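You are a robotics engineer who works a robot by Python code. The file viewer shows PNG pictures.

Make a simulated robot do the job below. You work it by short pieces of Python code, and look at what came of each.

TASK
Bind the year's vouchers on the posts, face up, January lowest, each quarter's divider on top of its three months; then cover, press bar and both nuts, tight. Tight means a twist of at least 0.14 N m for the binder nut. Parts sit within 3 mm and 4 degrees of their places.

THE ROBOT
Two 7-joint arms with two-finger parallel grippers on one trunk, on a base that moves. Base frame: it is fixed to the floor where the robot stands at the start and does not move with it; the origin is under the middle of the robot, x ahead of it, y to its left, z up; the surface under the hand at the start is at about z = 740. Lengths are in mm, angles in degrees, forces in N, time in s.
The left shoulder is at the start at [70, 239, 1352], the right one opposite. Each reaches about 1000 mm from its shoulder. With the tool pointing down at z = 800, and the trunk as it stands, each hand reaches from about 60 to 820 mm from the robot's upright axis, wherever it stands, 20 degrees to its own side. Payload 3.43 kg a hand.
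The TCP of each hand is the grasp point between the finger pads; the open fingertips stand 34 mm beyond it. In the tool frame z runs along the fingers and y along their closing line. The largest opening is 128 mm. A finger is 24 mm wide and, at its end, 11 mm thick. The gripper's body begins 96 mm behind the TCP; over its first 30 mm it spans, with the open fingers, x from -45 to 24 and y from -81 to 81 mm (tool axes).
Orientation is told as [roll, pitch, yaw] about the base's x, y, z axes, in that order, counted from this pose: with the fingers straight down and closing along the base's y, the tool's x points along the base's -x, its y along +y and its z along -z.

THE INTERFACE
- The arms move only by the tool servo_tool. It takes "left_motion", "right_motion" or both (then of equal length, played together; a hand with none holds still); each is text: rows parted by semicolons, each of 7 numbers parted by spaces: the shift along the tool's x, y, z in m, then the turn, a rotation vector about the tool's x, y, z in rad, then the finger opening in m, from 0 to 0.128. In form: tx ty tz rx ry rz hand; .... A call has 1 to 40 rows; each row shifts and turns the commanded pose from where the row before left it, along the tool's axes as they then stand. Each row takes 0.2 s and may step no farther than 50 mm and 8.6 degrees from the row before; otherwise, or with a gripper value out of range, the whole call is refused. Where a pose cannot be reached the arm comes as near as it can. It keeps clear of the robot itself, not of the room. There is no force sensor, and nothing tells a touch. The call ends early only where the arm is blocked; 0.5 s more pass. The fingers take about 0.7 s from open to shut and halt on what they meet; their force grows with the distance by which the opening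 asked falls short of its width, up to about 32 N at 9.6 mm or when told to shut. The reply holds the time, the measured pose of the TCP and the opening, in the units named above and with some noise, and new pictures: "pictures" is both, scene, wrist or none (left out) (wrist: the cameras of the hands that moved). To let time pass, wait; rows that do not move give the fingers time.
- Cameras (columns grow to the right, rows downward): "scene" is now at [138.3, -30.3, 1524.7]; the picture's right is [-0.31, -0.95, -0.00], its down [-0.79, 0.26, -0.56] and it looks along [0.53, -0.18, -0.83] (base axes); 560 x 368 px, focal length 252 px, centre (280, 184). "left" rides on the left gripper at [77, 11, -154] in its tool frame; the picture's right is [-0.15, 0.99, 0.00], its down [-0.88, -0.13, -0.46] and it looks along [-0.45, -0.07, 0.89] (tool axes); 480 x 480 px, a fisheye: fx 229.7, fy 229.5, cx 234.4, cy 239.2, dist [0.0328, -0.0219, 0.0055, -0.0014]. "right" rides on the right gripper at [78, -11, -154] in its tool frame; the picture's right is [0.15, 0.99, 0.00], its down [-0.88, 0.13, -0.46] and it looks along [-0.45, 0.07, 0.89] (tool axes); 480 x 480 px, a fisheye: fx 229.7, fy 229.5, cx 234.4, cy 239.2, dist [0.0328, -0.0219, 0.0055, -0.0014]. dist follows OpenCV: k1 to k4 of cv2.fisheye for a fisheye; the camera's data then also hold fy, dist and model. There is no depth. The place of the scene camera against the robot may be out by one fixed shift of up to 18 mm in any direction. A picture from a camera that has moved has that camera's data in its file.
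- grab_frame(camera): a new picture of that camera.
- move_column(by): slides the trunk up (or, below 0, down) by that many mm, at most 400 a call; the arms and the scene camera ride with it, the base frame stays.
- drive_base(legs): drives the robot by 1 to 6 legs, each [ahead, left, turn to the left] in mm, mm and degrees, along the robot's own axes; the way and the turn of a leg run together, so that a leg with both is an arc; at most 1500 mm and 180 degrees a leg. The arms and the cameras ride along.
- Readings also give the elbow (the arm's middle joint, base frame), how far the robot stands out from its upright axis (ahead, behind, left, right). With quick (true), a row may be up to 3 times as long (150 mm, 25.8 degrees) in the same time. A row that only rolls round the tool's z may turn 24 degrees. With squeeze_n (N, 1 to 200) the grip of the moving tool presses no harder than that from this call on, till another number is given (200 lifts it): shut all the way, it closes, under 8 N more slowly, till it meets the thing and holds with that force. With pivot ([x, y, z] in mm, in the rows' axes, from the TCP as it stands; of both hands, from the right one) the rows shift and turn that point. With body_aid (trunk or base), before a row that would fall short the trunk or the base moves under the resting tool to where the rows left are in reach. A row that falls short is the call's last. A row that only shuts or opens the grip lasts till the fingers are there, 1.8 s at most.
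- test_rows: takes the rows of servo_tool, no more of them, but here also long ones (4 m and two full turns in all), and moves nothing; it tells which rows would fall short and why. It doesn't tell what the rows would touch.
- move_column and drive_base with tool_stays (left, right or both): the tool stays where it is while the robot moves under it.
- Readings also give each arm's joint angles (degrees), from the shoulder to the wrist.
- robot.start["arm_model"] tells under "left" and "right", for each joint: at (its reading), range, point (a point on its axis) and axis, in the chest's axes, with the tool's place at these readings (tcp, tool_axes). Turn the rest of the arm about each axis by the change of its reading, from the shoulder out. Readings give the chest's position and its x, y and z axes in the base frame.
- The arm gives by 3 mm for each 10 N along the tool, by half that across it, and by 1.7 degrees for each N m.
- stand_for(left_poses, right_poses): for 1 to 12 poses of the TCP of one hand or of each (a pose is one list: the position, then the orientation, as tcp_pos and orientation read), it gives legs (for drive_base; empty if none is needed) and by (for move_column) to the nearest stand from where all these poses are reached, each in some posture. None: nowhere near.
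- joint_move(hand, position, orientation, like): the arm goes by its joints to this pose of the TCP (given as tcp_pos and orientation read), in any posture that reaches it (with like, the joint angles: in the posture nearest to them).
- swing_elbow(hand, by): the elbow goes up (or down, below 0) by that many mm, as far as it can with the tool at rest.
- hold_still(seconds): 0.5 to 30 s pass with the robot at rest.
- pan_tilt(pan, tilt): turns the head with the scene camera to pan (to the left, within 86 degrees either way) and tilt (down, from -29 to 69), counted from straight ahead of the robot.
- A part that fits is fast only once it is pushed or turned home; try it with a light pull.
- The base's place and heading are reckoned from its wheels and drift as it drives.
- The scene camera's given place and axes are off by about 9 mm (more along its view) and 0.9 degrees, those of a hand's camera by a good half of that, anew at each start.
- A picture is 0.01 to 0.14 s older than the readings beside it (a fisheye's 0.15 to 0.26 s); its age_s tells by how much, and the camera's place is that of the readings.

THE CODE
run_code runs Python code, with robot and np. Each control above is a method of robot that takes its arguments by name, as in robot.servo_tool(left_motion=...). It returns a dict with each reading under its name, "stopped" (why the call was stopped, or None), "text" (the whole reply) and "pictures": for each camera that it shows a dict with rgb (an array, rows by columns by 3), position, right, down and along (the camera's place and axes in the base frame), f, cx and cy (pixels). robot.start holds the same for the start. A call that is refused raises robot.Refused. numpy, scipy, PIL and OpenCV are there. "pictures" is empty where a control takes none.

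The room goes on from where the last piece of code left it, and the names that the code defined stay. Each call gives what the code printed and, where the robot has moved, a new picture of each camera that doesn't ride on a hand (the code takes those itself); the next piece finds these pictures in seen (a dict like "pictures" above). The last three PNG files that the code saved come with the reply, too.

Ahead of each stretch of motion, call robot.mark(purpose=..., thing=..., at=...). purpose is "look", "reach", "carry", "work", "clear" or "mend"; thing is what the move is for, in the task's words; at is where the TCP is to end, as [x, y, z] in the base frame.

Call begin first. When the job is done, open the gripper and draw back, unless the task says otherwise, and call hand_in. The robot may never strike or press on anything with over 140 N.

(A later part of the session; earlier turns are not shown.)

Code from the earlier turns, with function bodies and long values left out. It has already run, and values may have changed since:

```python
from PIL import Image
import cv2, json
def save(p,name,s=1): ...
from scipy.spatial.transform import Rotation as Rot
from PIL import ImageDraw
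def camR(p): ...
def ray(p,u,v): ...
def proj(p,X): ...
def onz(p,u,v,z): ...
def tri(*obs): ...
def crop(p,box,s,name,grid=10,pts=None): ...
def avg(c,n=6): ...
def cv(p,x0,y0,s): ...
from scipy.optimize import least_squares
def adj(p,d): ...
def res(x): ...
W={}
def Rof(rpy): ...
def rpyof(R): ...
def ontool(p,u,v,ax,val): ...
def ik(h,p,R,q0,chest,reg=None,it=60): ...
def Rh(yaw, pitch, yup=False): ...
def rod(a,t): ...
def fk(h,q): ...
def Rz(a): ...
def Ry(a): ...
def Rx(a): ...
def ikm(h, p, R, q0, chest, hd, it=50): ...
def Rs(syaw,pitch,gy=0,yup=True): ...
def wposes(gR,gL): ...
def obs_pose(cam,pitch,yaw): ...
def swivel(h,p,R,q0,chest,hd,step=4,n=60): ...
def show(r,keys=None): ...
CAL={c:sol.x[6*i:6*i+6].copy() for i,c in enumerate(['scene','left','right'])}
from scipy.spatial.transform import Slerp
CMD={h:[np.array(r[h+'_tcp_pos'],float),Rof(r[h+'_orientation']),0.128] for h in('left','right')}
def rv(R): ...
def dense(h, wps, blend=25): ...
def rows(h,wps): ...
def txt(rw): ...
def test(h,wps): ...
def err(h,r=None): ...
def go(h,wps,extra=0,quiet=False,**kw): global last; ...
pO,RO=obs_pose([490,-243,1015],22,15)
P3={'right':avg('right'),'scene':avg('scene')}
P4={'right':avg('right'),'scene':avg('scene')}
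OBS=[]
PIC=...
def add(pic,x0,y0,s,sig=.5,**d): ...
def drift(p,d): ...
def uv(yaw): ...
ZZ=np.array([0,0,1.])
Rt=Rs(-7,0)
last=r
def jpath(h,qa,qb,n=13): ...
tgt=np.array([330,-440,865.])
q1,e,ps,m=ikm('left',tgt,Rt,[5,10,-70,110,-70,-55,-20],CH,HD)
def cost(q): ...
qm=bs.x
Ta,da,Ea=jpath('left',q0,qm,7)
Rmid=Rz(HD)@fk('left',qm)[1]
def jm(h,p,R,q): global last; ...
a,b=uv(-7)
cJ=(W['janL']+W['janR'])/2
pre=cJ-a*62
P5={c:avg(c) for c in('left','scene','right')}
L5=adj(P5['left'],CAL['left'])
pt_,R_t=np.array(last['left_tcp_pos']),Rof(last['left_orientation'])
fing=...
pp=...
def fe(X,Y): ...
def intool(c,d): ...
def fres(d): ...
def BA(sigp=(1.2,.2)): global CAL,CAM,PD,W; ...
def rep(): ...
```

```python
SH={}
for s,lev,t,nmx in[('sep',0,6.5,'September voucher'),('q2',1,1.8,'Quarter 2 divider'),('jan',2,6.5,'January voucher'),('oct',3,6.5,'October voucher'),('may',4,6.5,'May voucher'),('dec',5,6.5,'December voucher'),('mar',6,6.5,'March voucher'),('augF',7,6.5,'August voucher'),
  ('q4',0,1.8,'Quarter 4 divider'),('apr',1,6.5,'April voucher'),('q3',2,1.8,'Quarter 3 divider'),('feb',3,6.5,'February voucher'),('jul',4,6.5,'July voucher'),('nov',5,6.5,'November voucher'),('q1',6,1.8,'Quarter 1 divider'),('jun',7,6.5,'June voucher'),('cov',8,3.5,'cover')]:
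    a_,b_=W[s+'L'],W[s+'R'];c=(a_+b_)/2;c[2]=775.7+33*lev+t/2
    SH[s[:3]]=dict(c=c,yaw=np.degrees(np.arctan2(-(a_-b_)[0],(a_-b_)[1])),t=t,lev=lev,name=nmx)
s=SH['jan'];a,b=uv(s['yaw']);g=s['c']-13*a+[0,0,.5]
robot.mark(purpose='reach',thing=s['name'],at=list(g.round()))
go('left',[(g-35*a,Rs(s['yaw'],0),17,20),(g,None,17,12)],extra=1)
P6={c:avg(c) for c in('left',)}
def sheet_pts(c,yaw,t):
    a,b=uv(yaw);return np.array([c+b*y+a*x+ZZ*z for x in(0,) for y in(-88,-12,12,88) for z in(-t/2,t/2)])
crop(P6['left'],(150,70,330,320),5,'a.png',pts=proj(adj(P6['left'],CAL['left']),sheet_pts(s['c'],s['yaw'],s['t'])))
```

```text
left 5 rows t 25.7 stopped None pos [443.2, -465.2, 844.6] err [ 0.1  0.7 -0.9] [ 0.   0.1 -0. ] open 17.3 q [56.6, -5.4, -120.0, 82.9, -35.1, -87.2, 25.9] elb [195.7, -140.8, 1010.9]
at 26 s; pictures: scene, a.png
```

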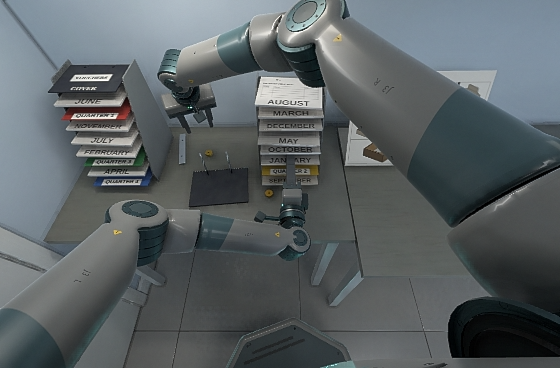

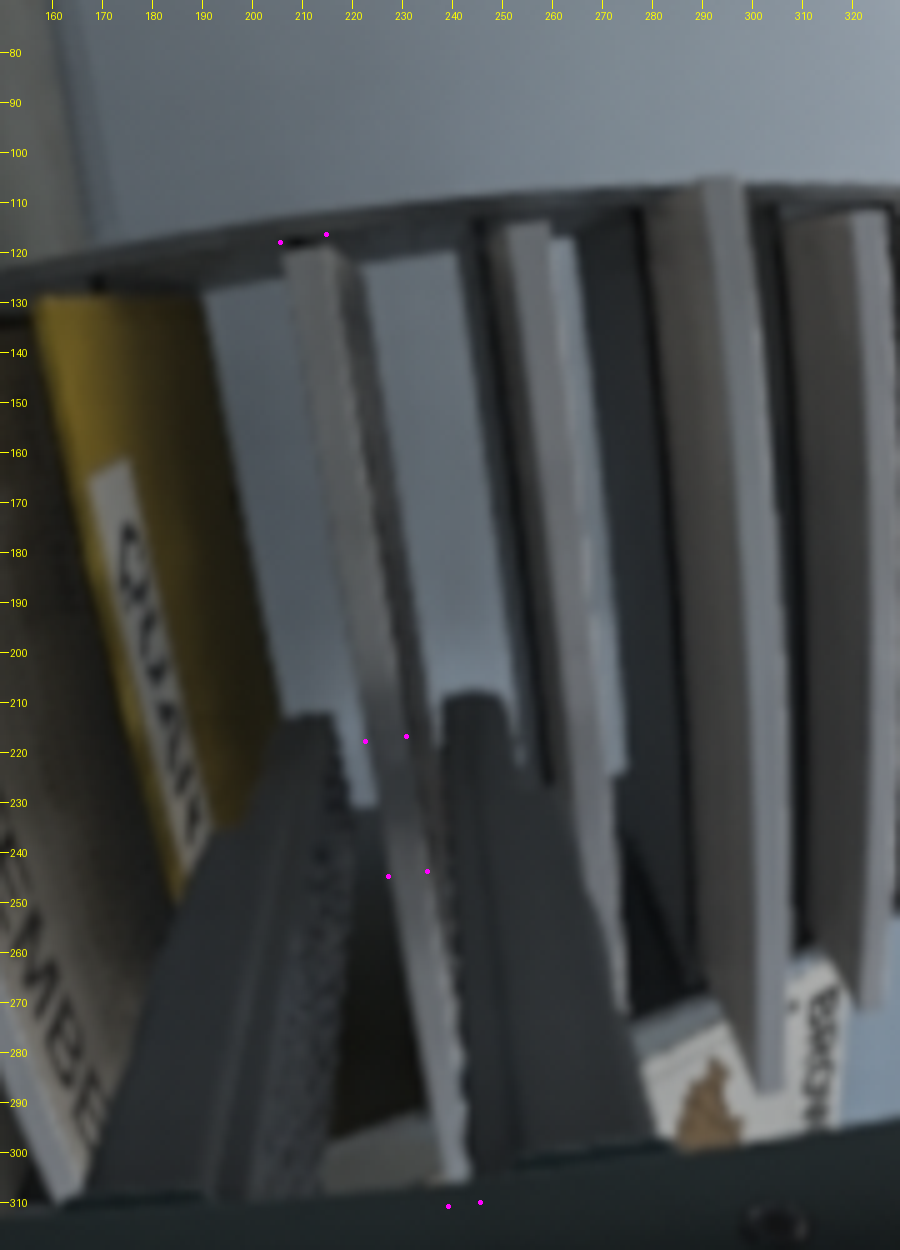

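```python
def dense(h,wps):
    # wps: (pos,R,opening mm,step mm per row,corner radius)
    p,R,o=CMD[h];Ps=[p];Rs_=[R];Os=[o*1000];St=[];Rd_=[0]
    for w in wps:
        w=list(w)+[None]*5
        Ps.append(np.array(w[0],float) if w[0] is not None else Ps[-1]);Rs_.append(w[1] if w[1] is not None else Rs_[-1]);Os.append(w[2] if w[2] is not None else Os[-1]);St.append(w[3] or 40);Rd_.append(w[4] or 0)
    T=[0];Ln=[]
    for i in range(len(wps)):
        Ln.append(np.linalg.norm(Ps[i+1]-Ps[i]))
        T.append(T[-1]+max(Ln[-1]/St[i],np.degrees(np.linalg.norm(rv(Rs_[i].T@Rs_[i+1])))/min(7.5,St[i]/4+1),.5))
    n=max(1,int(np.ceil(T[-1]-1e-6)));T=np.array(T)*n/T[-1];tt=np.arange(1,n+1.);tt[-1]=T[-1]
    Ps=np.array(Ps);pos=np.array([np.interp(tt,T,Ps[:,k]) for k in range(3)]).T
    for i in range(1,len(Ps)-1):
        if Rd_[i]>0 and Ln[i-1]>1 and Ln[i]>1:
            f0=min(.5,Rd_[i]/Ln[i-1]);f1=min(.5,Rd_[i]/Ln[i]);ta=T[i]-f0*(T[i]-T[i-1]);tb=T[i]+f1*(T[i+1]-T[i])
            A=Ps[i]+f0*(Ps[i-1]-Ps[i]);B=Ps[i]+f1*(Ps[i+1]-Ps[i])
            for j in np.where((tt>ta)&(tt<tb))[0]:
                u=np.interp(tt[j],[ta,T[i],tb],[0,.5,1]);pos[j]=(1-u)**2*A+2*u*(1-u)*Ps[i]+u*u*B
    return pos,Slerp(T,Rot.from_matrix(np.array(Rs_)))(tt).as_matrix(),np.interp(tt,T,Os)
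# room model for clearance checks
aR,bR=uv(-6.8);RK={'R':np.array([427.9,-463.9,0]),'L':np.array([492.2,68.5,0])}
for k,v in SH.items(): v['rack']='R' if v['c'][1]<-200 else 'L';v['in']=True
def boxd(X,o,B,lo,hi):
    Y=(X-o)@B;return np.linalg.norm(np.maximum(np.maximum(lo-Y,Y-hi),0),axis=1).min()
def clear(X,skip=None):
    d={};B=Rz(-6.8)
    for k,v in SH.items():
        if v['in'] and k!=skip: d[k]=boxd(X,v['c'],Rz(v['yaw']),np.array([0,-88.5,-v['t']/2]),np.array([126,88.5,v['t']/2]))
    for k,o in RK.items():
        for lev in range(-1,8 if k=='R' else 9):
            z=775.7+33*lev;s0=min(55+11*lev,40+13.8*lev) if lev>=0 else 43
            for sg in(1,-1): d['wall%s%d%+d'%(k,lev,sg)]=boxd(X,o,B,np.array([50+11*lev if lev>=0 else 43,94*sg-2,z-5]),np.array([245,94*sg+2,z+28]))
            if lev>=0 and not(skip and SH[skip]['rack']==k and SH[skip]['lev']==lev): d['shelf%s%d'%(k,lev)]=boxd(X,o,B,np.array([s0,-94,z-3]),np.array([245,94,z]))
    for k in('pLt','pRt'): d[k]=boxd(X,W[k],np.eye(3),np.array([-3,-3,-110]),np.array([3,3,0]))
    d['table']=boxd(X,np.array([281,-186,0]),B,np.array([0,-450,710]),np.array([450,450,741]))
    d['obs']=boxd(X,pO,RO,np.array([-45,-65,-240]),np.array([100,65,34]))
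    return d
def gridpts(lo,hi,st=8):
    ax=[np.linspace(l,h,max(2,int((h-l)/st)+1)) for l,h in zip(lo,hi)];G=np.stack(np.meshgrid(*ax),-1).reshape(-1,3)
    return G[((G<=np.array(lo)+1e-6)|(G>=np.array(hi)-1e-6)).any(1)]
BODY=np.r_[gridpts([-45,-66,-160],[24,66,-96],15),gridpts([55,-8,-185],[100,32,-140],20),gridpts([-45,-45,-280],[45,45,-160],25)]
def check(wps,key=None,start=0,depth=21):
    pos,Rr,oo=dense('left',wps);pos=np.r_[[CMD['left'][0]],pos];Rr=np.r_[[CMD['left'][1]],Rr];oo=np.r_[oo[0],oo];worst={}
    for i in range(start,len(pos)-1):
        for f in(.5,1):
            p=pos[i]+f*(pos[i+1]-pos[i]);R=Rr[i+1];o=oo[i+1]
            X={'hand':np.r_[BODY,gridpts([-12,-o/2-17,-96],[12,o/2+17,4],12),gridpts([-12,-o/2-11,4],[12,o/2+11,34],10)]}
            if key: X['sheet']=gridpts([-88.5,-SH[key]['t']/2,34-depth],[88.5,SH[key]['t']/2,160-depth],7)
            for n,x in X.items():
                for k,d in clear(x@R.T+p,key).items():
                    if d<worst.get((n,k),(1e9,))[0]:worst[(n,k)]=(round(d,1),i+1)
    print(len(pos)-1,'rows; closest:',[(k,v) for k,v in sorted(worst.items(),key=lambda kv:kv[1])[:7]])
PM=(W['pLt']+W['pRt'])/2;PY=np.degrees(np.arctan2(-(W['pLt']-W['pRt'])[0],(W['pLt']-W['pRt'])[1]));aP,bP=uv(PY);print(PM,PY)
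hov=PM-aP*126.5;hov[2]=857+10+3.25
g=CMD['left'][0].copy()
wp=[(g-a*10+ZZ*3,None,0,8),(g-a*138+ZZ*4,None,0,35,25),([322,-270,870],Rs(PY,0),0,42,45),(hov,None,0,25)]
check(wp,'jan')
robot.mark(purpose='reach',thing=s['name'],at=list(g.round()))
r=go('left',[(None,None,0)],extra=1)
```

```text
[ 523.4 -237.4  856.8] -1.4384742369340962
13 rows; closest: [(('sheet', 'obs'), (np.float64(0.0), 12)), (('sheet', 'wallR2-1'), (np.float64(2.9), 1)), (('sheet', 'wallR2+1'), (np.float64(3.8), 1)), (('sheet', 'wallR1-1'), (np.float64(7.2), 1)), (('sheet', 'wallR1+1'), (np.float64(7.6), 1)), (('sheet', 'pLt'), (np.float64(10.2), 13)), (('sheet', 'pRt'), (np.float64(10.2), 13))]
left 2 rows t 26.4 stopped None pos [444.4, -466.3, 845.9] err [ 1.3 -0.4  0.4] [-0.  0. -0.] open 5.7 q [56.6, -5.4, -120.0, 82.9, -35.2, -87.2, 25.9] elb [195.7, -140.8, 1010.9]
at 26 s; pictures: scene
```

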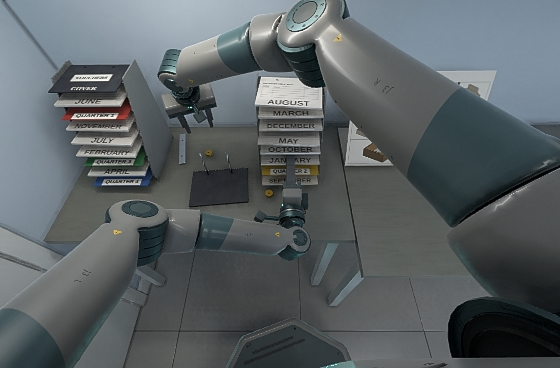

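```python
_clear=clear
def clear(X,skip=None):
    d=_clear(X,skip)
    d['obs']=min(boxd(X,pO,RO,np.array([-45,-66,-260]),np.array([45,66,-96])),boxd(X,pO,RO,np.array([-12,-48,-96]),np.array([12,48,34])),boxd(X,pO,RO,np.array([50,-35,-190]),np.array([105,12,-140])))
    return d
check(wp,'jan',start=3)
robot.mark(purpose='carry',thing=s['name'],at=list(hov.round()))
r=go('left',wp,extra=1);SH['jan']['in']=False
P7={c:avg(c) for c in('left','right')}
crop(P7['right'],(140,10,340,140),7,'a.png',pts=proj(CAM['r4'],[W['pLt'],W['pRt']]))
crop(P7['left'],(120,40,360,320),4.5,'b.png',pts=proj(adj(P7['left'],CAL['left']),[W['pLt'],W['pRt'],W['pLb'],W['pRb']]))
```

```text
13 rows; closest: [(('sheet', 'wallR2-1'), (np.float64(3.3), 4)), (('sheet', 'wallR2+1'), (np.float64(3.9), 4)), (('sheet', 'wallR1-1'), (np.float64(9.6), 4)), (('sheet', 'wallR1+1'), (np.float64(9.8), 4)), (('sheet', 'pLt'), (np.float64(10.2), 13)), (('sheet', 'pRt'), (np.float64(10.2), 13)), (('sheet', 'oct'), (np.float64(15.7), 10))]
left 14 rows t 30.3 stopped None pos [397.1, -234.0, 869.3] err [ 0.2  0.2 -1. ] [-0.1  0.2  0. ] open 5.7 q [53.7, 26.0, -112.5, 109.4, -48.0, -86.5, 19.9] elb [121.2, 77.3, 1011.5]
at 30 s; pictures: scene, a.png, b.png
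```

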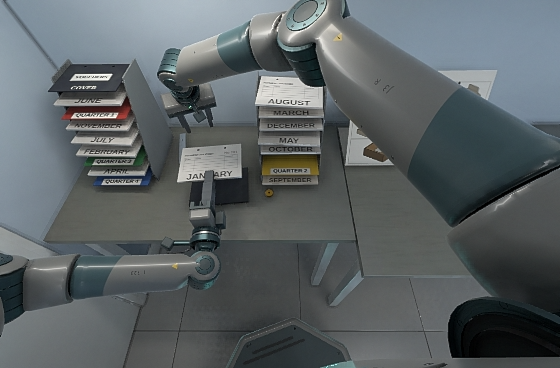

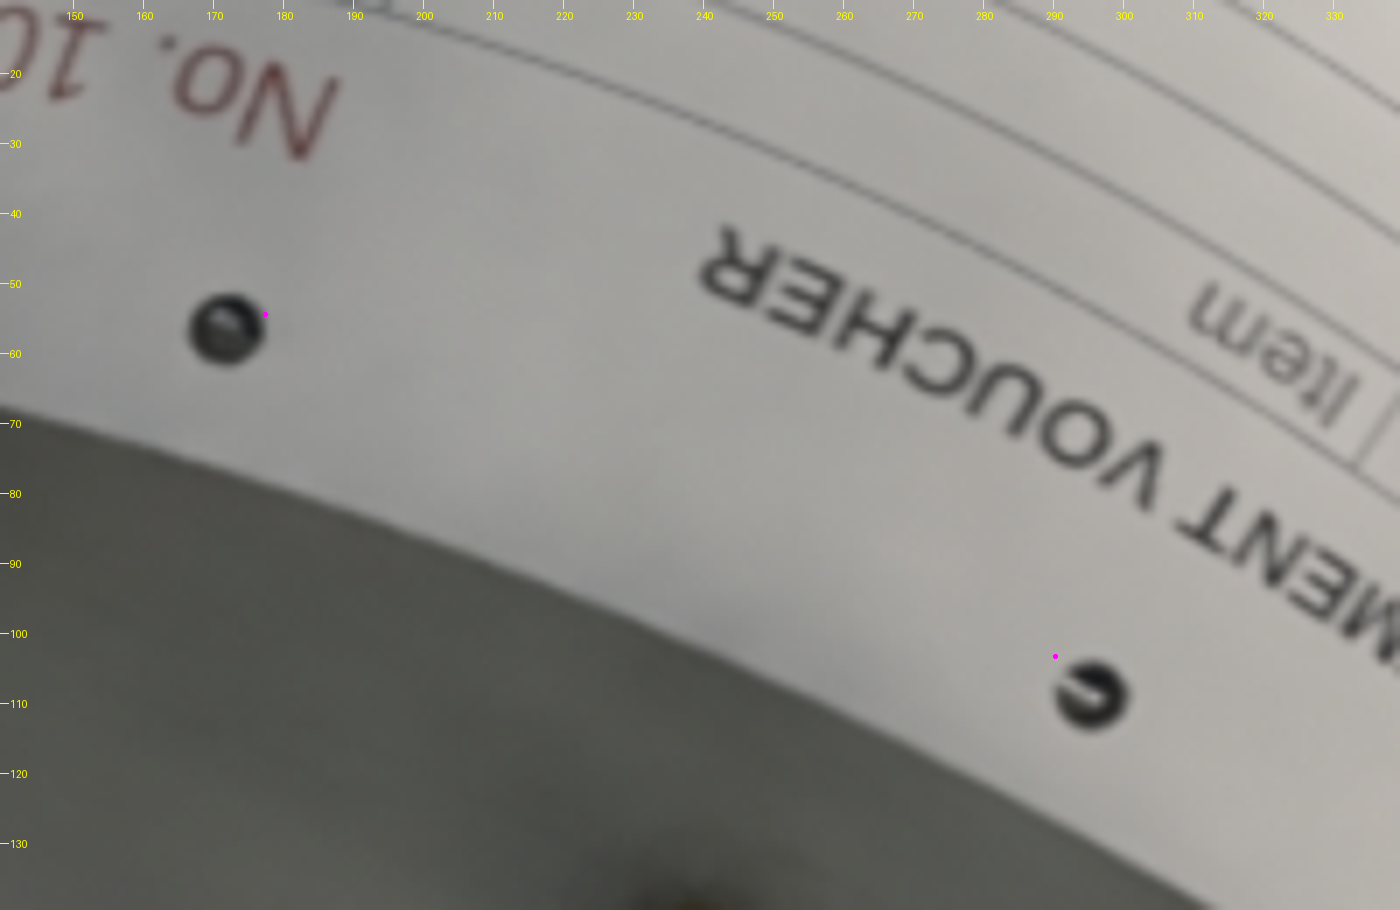

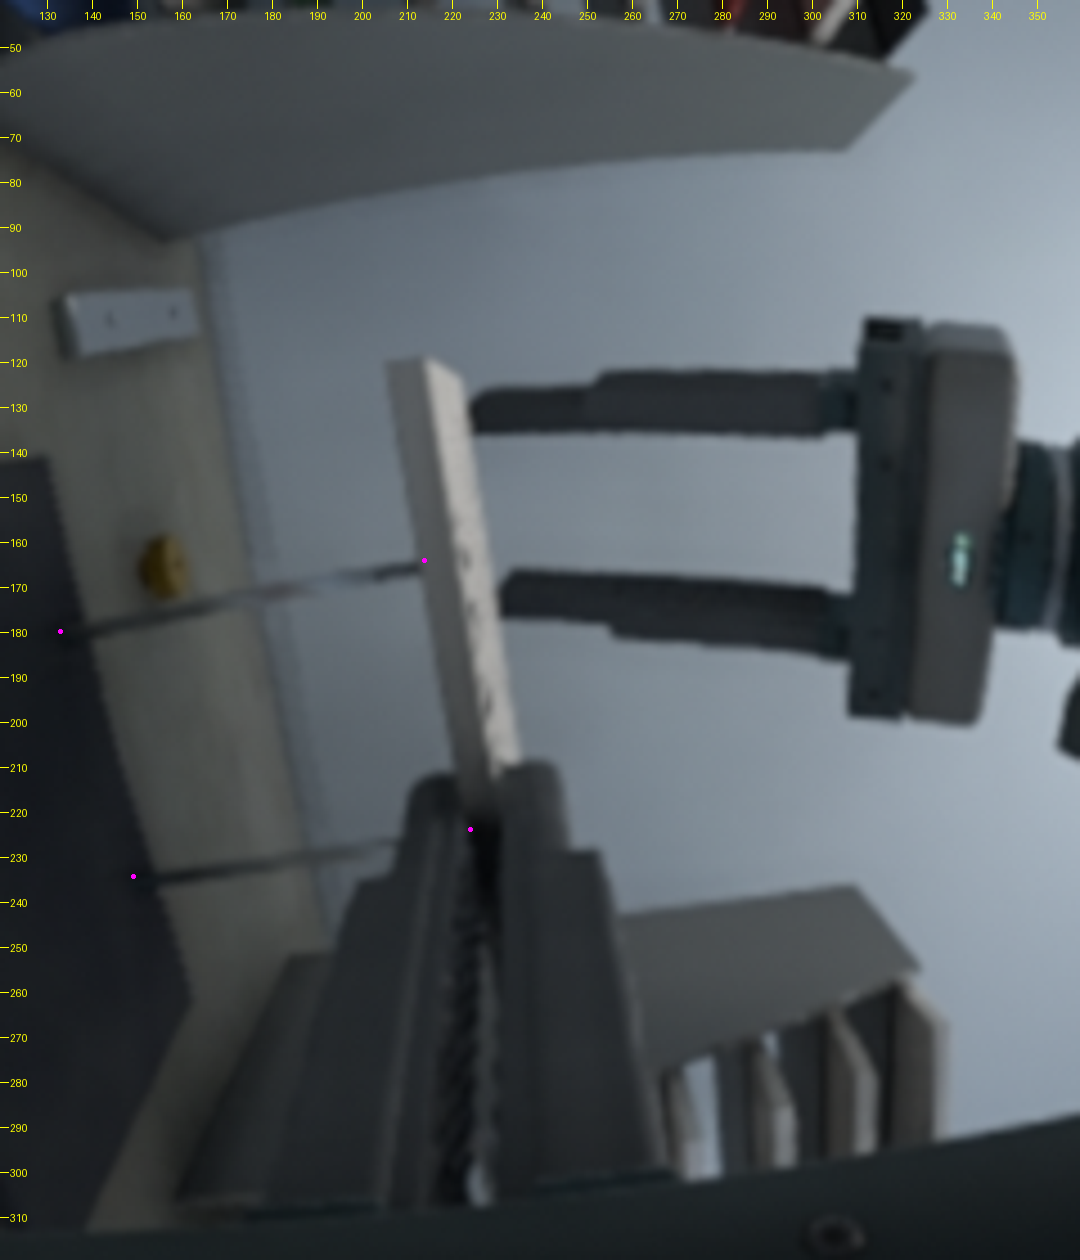

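```python
from scipy import ndimage as ndi
def gray(p): return p['rgb'].astype(np.float32).mean(2)
REF=P4['right'];REFC=CAM['r4']
def patch_shift(A,B,u,v,h):
    u,v=int(round(u)),int(round(v));T=A[v-h:v+h+1,u-h:u+h+1];m=8
    S_=B[v-h-m:v+h+m+1,u-h-m:u+h+m+1];c=cv2.matchTemplate(S_,T,cv2.TM_CCOEFF_NORMED);y,x=np.unravel_index(c.argmax(),c.shape)
    if min(x,y)<1 or max(x,y)>2*m-1:return None
    dx=.5*(c[y,x-1]-c[y,x+1])/(c[y,x-1]-2*c[y,x]+c[y,x+1]);dy=.5*(c[y-1,x]-c[y+1,x])/(c[y-1,x]-2*c[y,x]+c[y+1,x])
    return np.array([x-m+dx,y-m+dy]),c.max()
def hp(p):
    g_=np.log(gray(p)+8);return ndi.gaussian_filter(g_,.8)-ndi.gaussian_filter(g_,5)
LM={'nA':(W['nA'],16),'barC':((W['barC1']+W['barC2'])/2,14),'barH1':(W['barH1'],12),'rackL':(W['rackL_front'],14)}
def shifts(p):
    A,B=hp(REF),hp(p);out={}
    for k,(X,h) in LM.items():
        u,v=proj(REFC,X);o=patch_shift(A,B,u,v,h)
        if o is not None: out[k]=(np.round(o[0],2).tolist(),round(float(o[1]),2))
    return out
print(shifts(P7['right']),shifts(P5['right']),shifts(P3['right']))
for P_ in(P3,P4,P5,P7):print(P_['right']['position'],np.round(P_['right']['along'],4).tolist())
def rect(p,cam,z,x0=505,x1=545,y0=-295,y1=-180,res=.2):
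    xs=np.arange(x1,x0,-res);ys=np.arange(y1,y0,-res);Y,X=np.meshgrid(ys,xs)
    q=proj(cam,np.stack([X,Y,np.full_like(X,z)],-1)).astype(np.float32)
    return cv2.remap(p['rgb'],q[...,0],q[...,1],cv2.INTER_CUBIC),xs,ys
def holes(p,cam,z,rad=3.1):
    im,xs,ys=rect(p,cam,z);G=np.log(im.astype(np.float32).mean(2)+10);out=[]
    n=22;yy,xx=np.mgrid[-n:n+1,-n:n+1]*.2;rr=np.hypot(xx,yy)
    K=np.exp(-((rr-rad-.6)/.4)**2);K/=K.sum();K2=np.exp(-((rr-rad+.6)/.4)**2);K=K-K2/K2.sum()
    C=cv2.filter2D(G,-1,K.astype(np.float32))
    for k in('pLt','pRt'):
        m=(np.abs(xs-W[k][0])<12)[:,None]&(np.abs(ys-W[k][1])<12)[None]
        i,j=np.unravel_index(np.where(m,C,-9).argmax(),C.shape)
        di=.5*(C[i-1,j]-C[i+1,j])/(C[i-1,j]-2*C[i,j]+C[i+1,j]);dj=.5*(C[i,j-1]-C[i,j+1])/(C[i,j-1]-2*C[i,j]+C[i,j+1])
        out.append(np.array([xs[i]-.2*di,ys[j]-.2*dj,z,C[i,j]]))
    return np.array(out),im,xs,ys
for rad in(2.8,3.0,3.2,3.4):
    H,im,xs,ys=holes(P7['right'],REFC,873.5,rad);print(rad,np.round(H,2).tolist(),np.linalg.norm(H[0,:2]-H[1,:2]))
print(W['pLt'],W['pRt'],REFC['position'])
Image.fromarray(im).resize((im.shape[1]*2,im.shape[0]*2)).save('a.png')
im,_,_=rect(REF,REFC,856.8);Image.fromarray(im).resize((im.shape[1]*2,im.shape[0]*2)).save('b.png')
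```

```text
{'nA': ([-0.56, 0.42], 0.95), 'barC': ([-0.76, 0.5], 0.87), 'barH1': ([-0.95, 0.97], 0.98), 'rackL': ([-0.28, 0.49], 0.94)} {'nA': ([0.05, 0.72], 0.97), 'barC': ([-0.12, 0.61], 0.98), 'barH1': ([0.25, 0.45], 0.97), 'rackL': ([-0.13, 0.63], 0.98)} {'nA': ([-0.51, 0.85], 0.97), 'barC': ([-0.55, 0.97], 0.98), 'barH1': ([0.04, 0.15], 0.99), 'rackL': ([-0.47, 0.76], 0.97)}
[ 489.9 -241.5 1015. ] [0.7085, 0.2574, -0.6572]
[ 490.  -241.8 1015.4] [0.7091, 0.2575, -0.6565]
[ 489.2 -242.6 1016.7] [0.7083, 0.2592, -0.6565]
[ 489.2 -241.7 1015.9] [0.7089, 0.2582, -0.6563]
2.8 [[523.38, -197.39, 873.5, 0.86], [522.0, -276.13, 873.5, 0.86]] 78.75502647236073
3.0 [[523.39, -197.45, 873.5, 0.85], [522.06, -276.12, 873.5, 0.89]] 78.68454610849257
3.2 [[523.39, -197.51, 873.5, 0.76], [522.12, -276.12, 873.5, 0.82]] 78.62037760530612
3.4 [[523.41, -197.6, 873.5, 0.64], [522.19, -276.12, 873.5, 0.69]] 78.53583074102629
[ 524.4 -197.5  856.8] [ 522.4 -277.4  856.8] [ 499.  -240.  1013.7]
at 30 s; pictures: a.png, b.png
```

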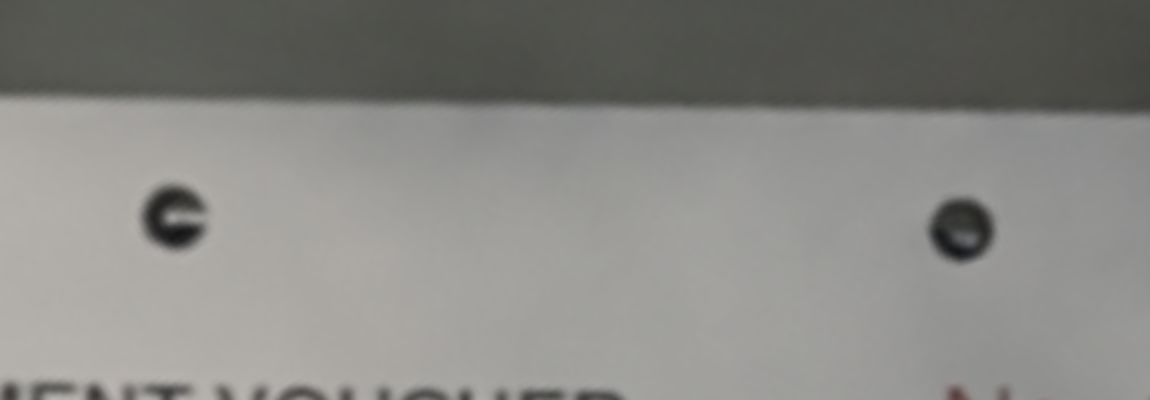

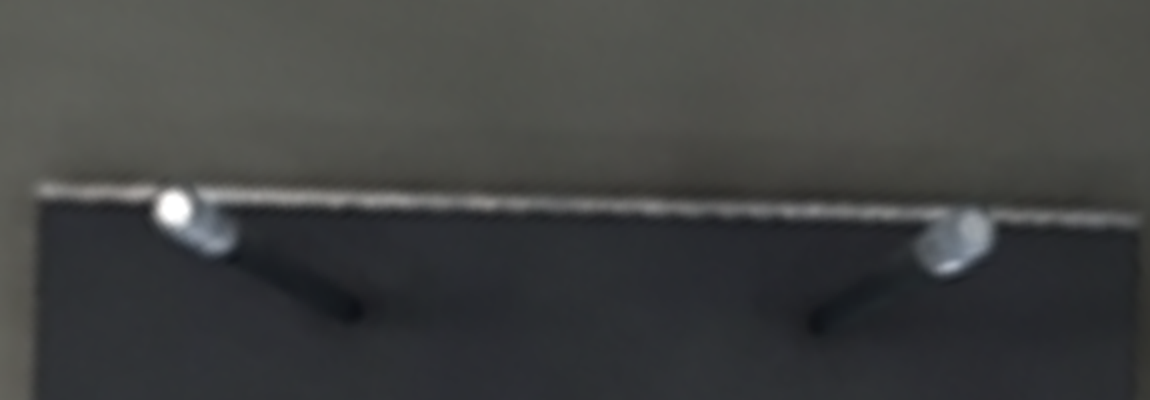

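```python
def register(p):
    sh=shifts(p);ks=[k for k in sh if sh[k][1]>.75]
    X=np.array([LM[k][0] for k in ks]);tg=proj(REFC,X)+np.array([sh[k][0] for k in ks])
    f=lambda d:np.r_[((proj(adj(REFC,d),X)-tg)/.25).ravel(),d/[1,1,1,.06,.06,.06]]
    d=least_squares(f,np.zeros(6),loss='soft_l1').x;return adj(REFC,d),len(ks)
POST=np.array([W['pLt'],W['pRt']])
def measure(z,p=None,name=None,rad=3.0):
    p=p or avg('right',4);cam,n=register(p);H,im,xs,ys=holes(p,cam,z,rad)
    o=cam['position'];k=np.linalg.norm(POST[0,:2]-POST[1,:2])/np.linalg.norm(H[0,:2]-H[1,:2]);Hc=o+(H[:,:3]-o)*k
    e=(POST-Hc)[:,:2].mean(0);v=Hc[0]-Hc[1];dy=PY-np.degrees(np.arctan2(-v[0],v[1]))
    print('cam shift',np.round(o-REFC['position'],2).tolist(),n,'score',np.round(H[:,3],2).tolist(),'top z',round(Hc[0,2],1),'to move',np.round(e,2).tolist(),'turn',round(dy,2))
    if name:
        I=Image.fromarray(im).resize((im.shape[1]*2,im.shape[0]*2));d=ImageDraw.Draw(I)
        for h in H:
            X=(ys[0]-h[1])*10+1;Y=(xs[0]-h[0])*10+1;d.ellipse([X-42,Y-42,X+42,Y+42],outline=(255,0,255))
        I.save(name)
    return e,dy,Hc,H[:,3]
e,dy,Hc,sc=measure(873.5,P7['right'])
def corrected(e,dy,Hc):
    p,R,_=CMD['left'];c=Hc.mean(0);B=Rz(dy);q=B@(p-c)+c+[e[0],e[1],0];return q,B@R
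q,Q=corrected(e,dy,Hc);print(q-CMD['left'][0])
robot.mark(purpose='carry',thing=s['name'],at=list((q-ZZ*22).round()))
go('left',[(q-ZZ*3,Q,0,4),(q-ZZ*22,Q,0,5)],extra=1)
P8={c:avg(c) for c in('left','right')}
crop(P8['right'],(140,10,340,140),7,'a.png',pts=proj(CAM['r4'],[W['pLt'],W['pRt']]))
crop(P8['left'],(120,40,360,320),4,'b.png')
```

```text
cam shift [-0.81, 0.52, -0.49] 4 score [0.84, 0.89] top z 870.7 to move [1.1, -1.2] turn -0.51
[ 1.1 -0.1  0. ]
left 6 rows t 31.6 stopped None pos [397.1, -233.6, 847.3] err [-1.   0.7 -1. ] [-0.2 -0.2  0.2] open 5.7 q [51.9, 25.4, -112.8, 105.7, -50.2, -85.0, 22.4] elb [116.6, 70.7, 997.1]
at 32 s; pictures: scene, a.png, b.png
```

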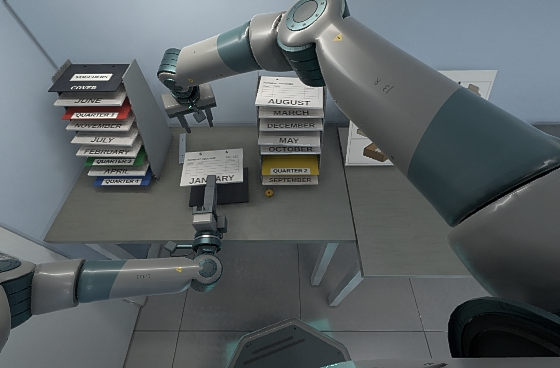

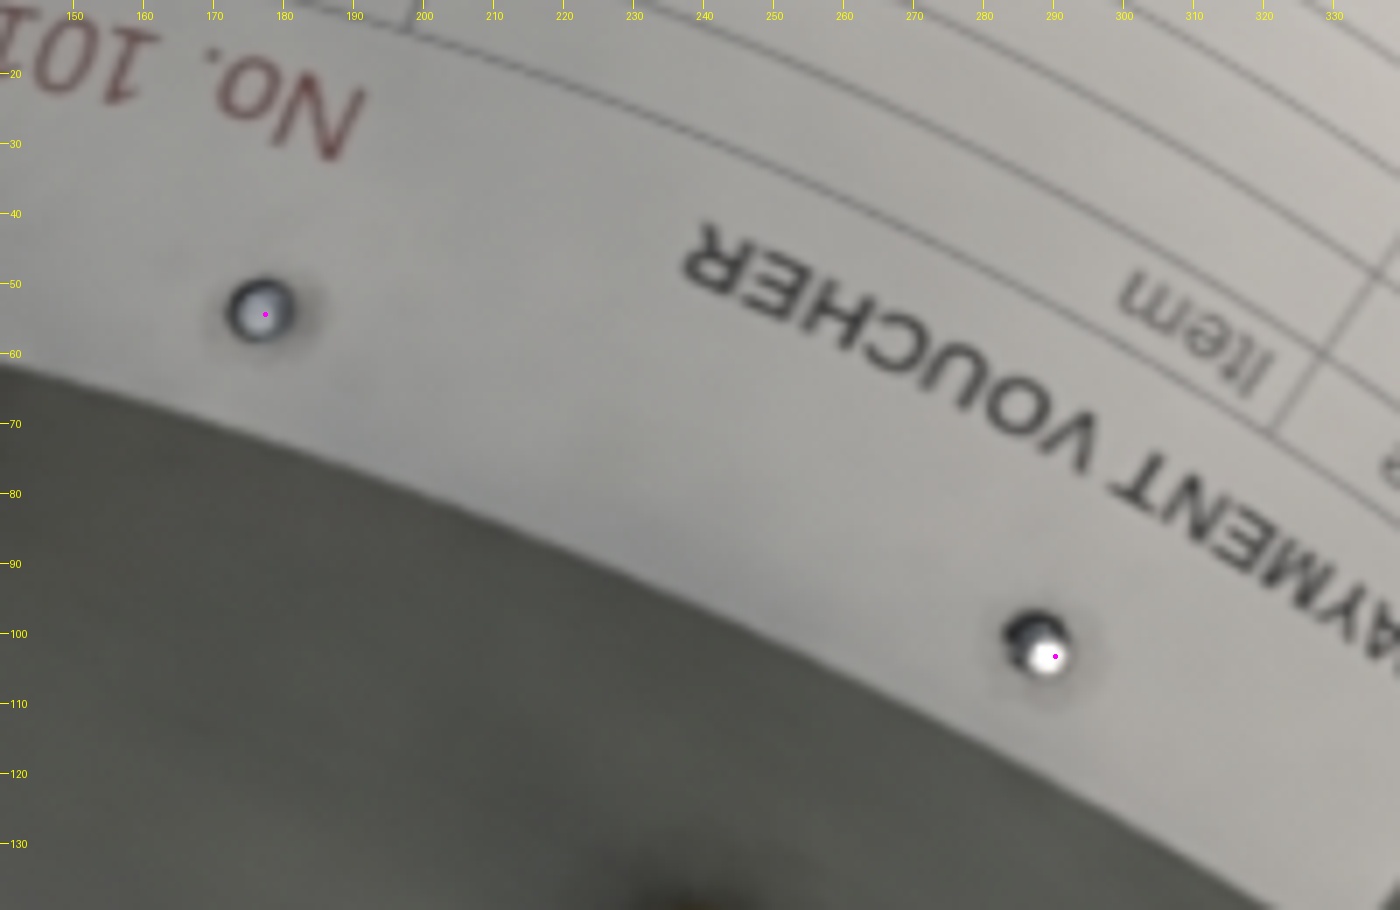

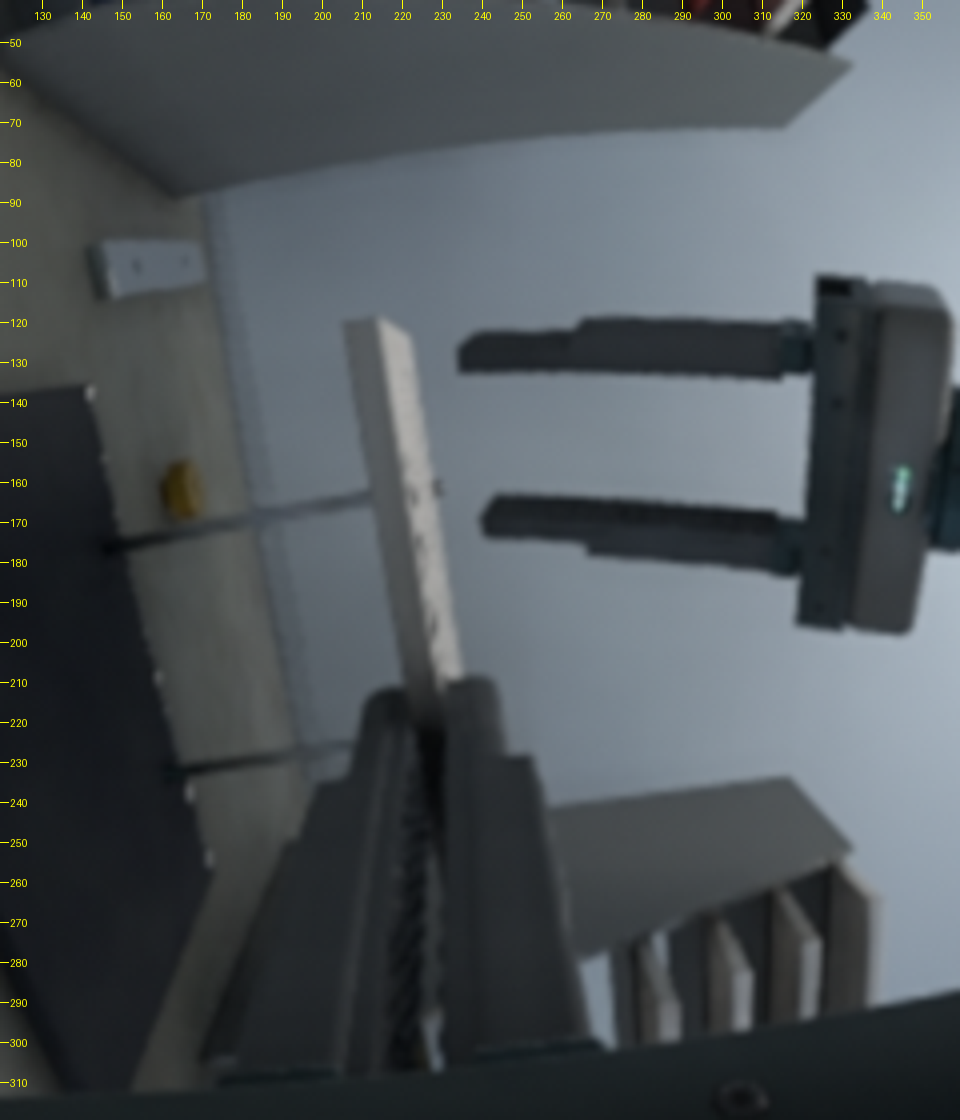

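```python
STACK=746.5
def lower_wps(key,yaw,Txy,zs,z_from):
    t=SH[key]['t'];a,b=uv(yaw);th=0
    while True:
        o=t+5+18*np.sin(np.radians(th));zT=zs+3+(o/2+11)*np.cos(np.radians(th))
        if zT+130*np.sin(np.radians(th))-66*np.cos(np.radians(th))>=748:break
        th+=1
    def pose(T,th):R=Rs(yaw,th);return T-34*R[:,2],R
    wp=[];T=np.array([Txy[0],Txy[1],0.])
    if th>0:
        z1=min(z_from-4,zT+3.0*th+2);wp.append((*pose(T+ZZ*z1,0),t+3,14))
    wp.append((*pose(T-a*2+ZZ*zT,th),o,14))
    out=(*pose(T-a*36+ZZ*zT,th),o+3,14)
    return wp,out,th
p,R,_=CMD['left'];yawc=PY-0.51;Txy=(p+34*R[:,2])[:2]
wp,out,th=lower_wps('jan',yawc,Txy,STACK,p[2]);print(th,[(w[0],w[2]) for w in wp])
check(wp+[out]);test('left',wp+[out])
robot.mark(purpose='carry',thing=s['name'],at=list(wp[-1][0].round()))
go('left',wp,extra=1)
P9={c:avg(c) for c in('left','right')}
crop(P9['right'],(120,0,380,150),5,'a.png',pts=proj(CAM['r4'],[W['pLt'],W['pRt']]))
crop(P9['left'],(120,40,360,320),4,'b.png')
```

```text
19 [(array([ 398.1, -234.3,  827.1]), 9.5), (array([ 397.9, -234.3,  779.2]), np.float64(17.36022678022882))]
9 rows; closest: [(('hand', 'table'), (np.float64(7.0), 7)), (('hand', 'pRt'), (np.float64(87.8), 6)), (('hand', 'pLt'), (np.float64(87.9), 6)), (('hand', 'sep'), (np.float64(128.7), 6)), (('hand', 'q2'), (np.float64(131.5), 5)), (('hand', 'shelfR0'), (np.float64(135.5), 6)), (('hand', 'wallR-1+1'), (np.float64(135.7), 6))]
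9 rows: every row is in reach
left 7 rows t 33.7 stopped None pos [395.7, -235.0, 779.9] err [-2.2 -0.7  0.7] [0.  0.3 0.1] open 17.2 q [52.9, 25.2, -111.8, 105.4, -30.6, -77.0, 18.9] elb [122.3, 70.9, 1002.5]
at 34 s; pictures: scene, a.png, b.png
```

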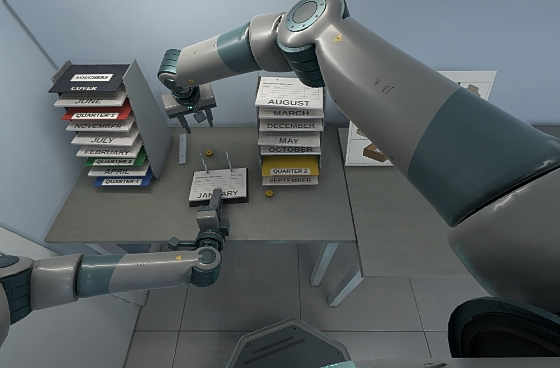

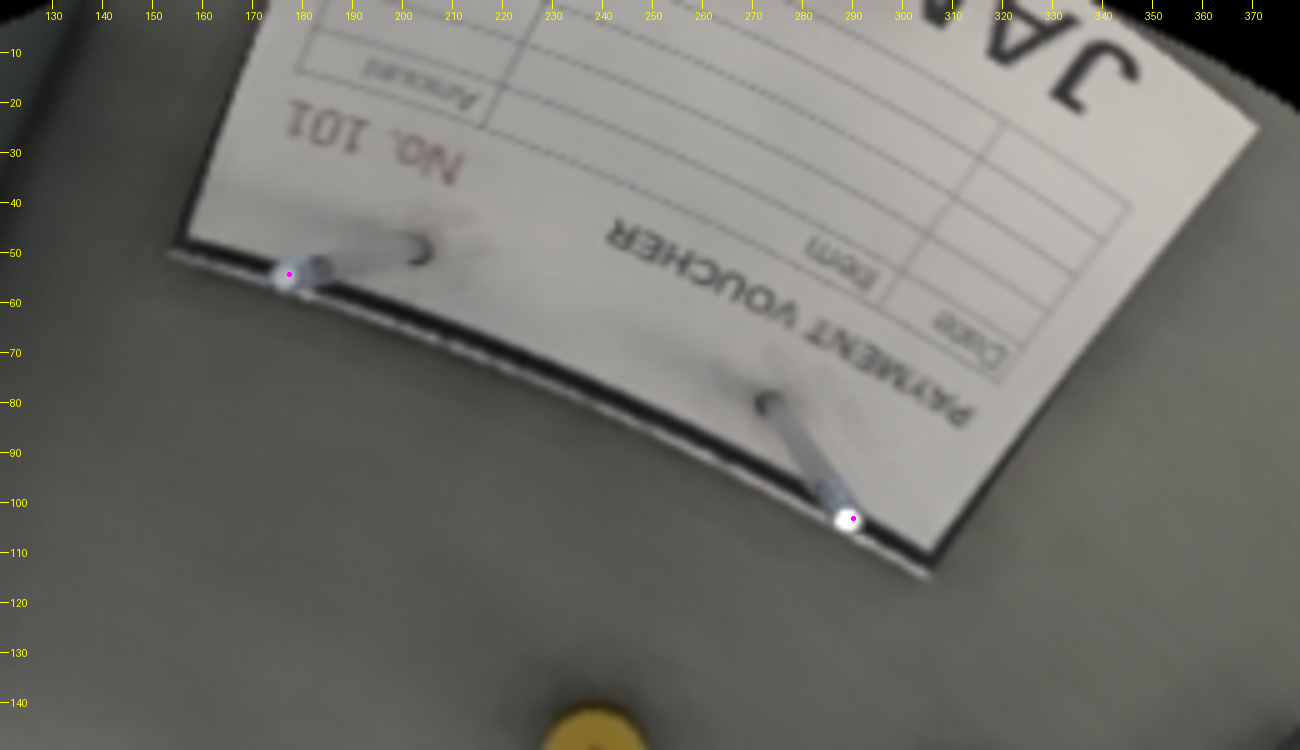

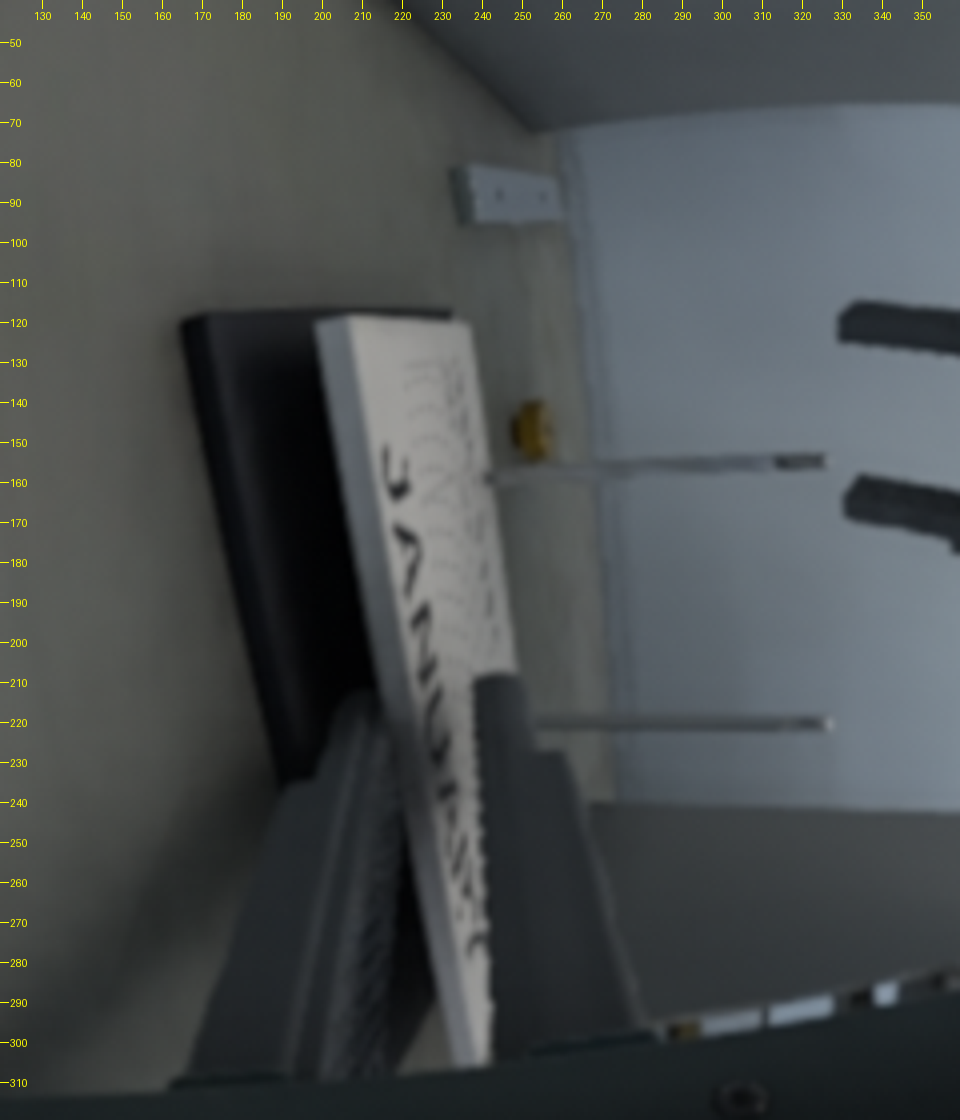

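```python
def grasp_pose(key,depth=21):
    s=SH[key];th={0:16,1:5}.get(s['lev'],0);a,b=uv(s['yaw']);R=Rs(s['yaw'],th)
    o=s['t']+10+depth*np.sin(np.radians(th))*.8
    T=s['c']+a*depth+ZZ*(.7-depth*np.tan(np.radians(th))/2)
    return T-34*R[:,2],R,o,a
key='feb';g,Rg,og,a=grasp_pose(key)
wp=[out+(15,),(g-a*75,Rg,og,45,40),(g-a*48,Rg,og,25)]
check(wp);test('left',wp)
robot.mark(purpose='clear',thing=SH['jan']['name'],at=list(out[0].round()))
go('left',[out])
robot.mark(purpose='reach',thing=SH[key]['name'],at=list(g.round()))
go('left',wp[1:],extra=1);STACK+=6.5
P10={c:avg(c) for c in('left','right')}
crop(P10['right'],(120,0,380,150),5,'a.png',pts=proj(CAM['r4'],[W['pLt'],W['pRt']]))
pp=[W[s_+e_] for s_ in['q4','apr','q3','feb','jul','nov','q1','jun','cov'] for e_ in'LR']
crop(P10['left'],(80,90,370,320),5,'b.png',pts=proj(adj(P10['left'],CAL['left']),pp))
```

```text
12 rows; closest: [(('hand', 'table'), (np.float64(7.0), 1)), (('hand', 'q3'), (np.float64(26.1), 12)), (('hand', 'feb'), (np.float64(27.1), 12)), (('hand', 'jul'), (np.float64(44.3), 12)), (('hand', 'apr'), (np.float64(44.7), 12)), (('hand', 'q4'), (np.float64(56.5), 8)), (('hand', 'shelfL2'), (np.float64(63.5), 12))]
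12 rows: every row is in reach
left 3 rows t 34.8 stopped None pos [363.3, -234.4, 780.2] err [-0.6 -1.2  1. ] [-0.1  0.4  0.1] open 21.2 q [51.2, 26.6, -113.2, 109.7, -32.8, -80.7, 18.3] elb [107.8, 79.9, 999.8]
left 10 rows t 37.3 stopped None pos [465.7, 77.3, 878.9] err [ 0.3 -0.8  0.2] [-0.1  0.2  0.1] open 17.2 q [64.0, 53.6, -113.8, 89.7, -73.2, -50.0, 63.7] elb [16.7, 225.5, 1126.4]
at 37 s; pictures: scene, a.png, b.png
```

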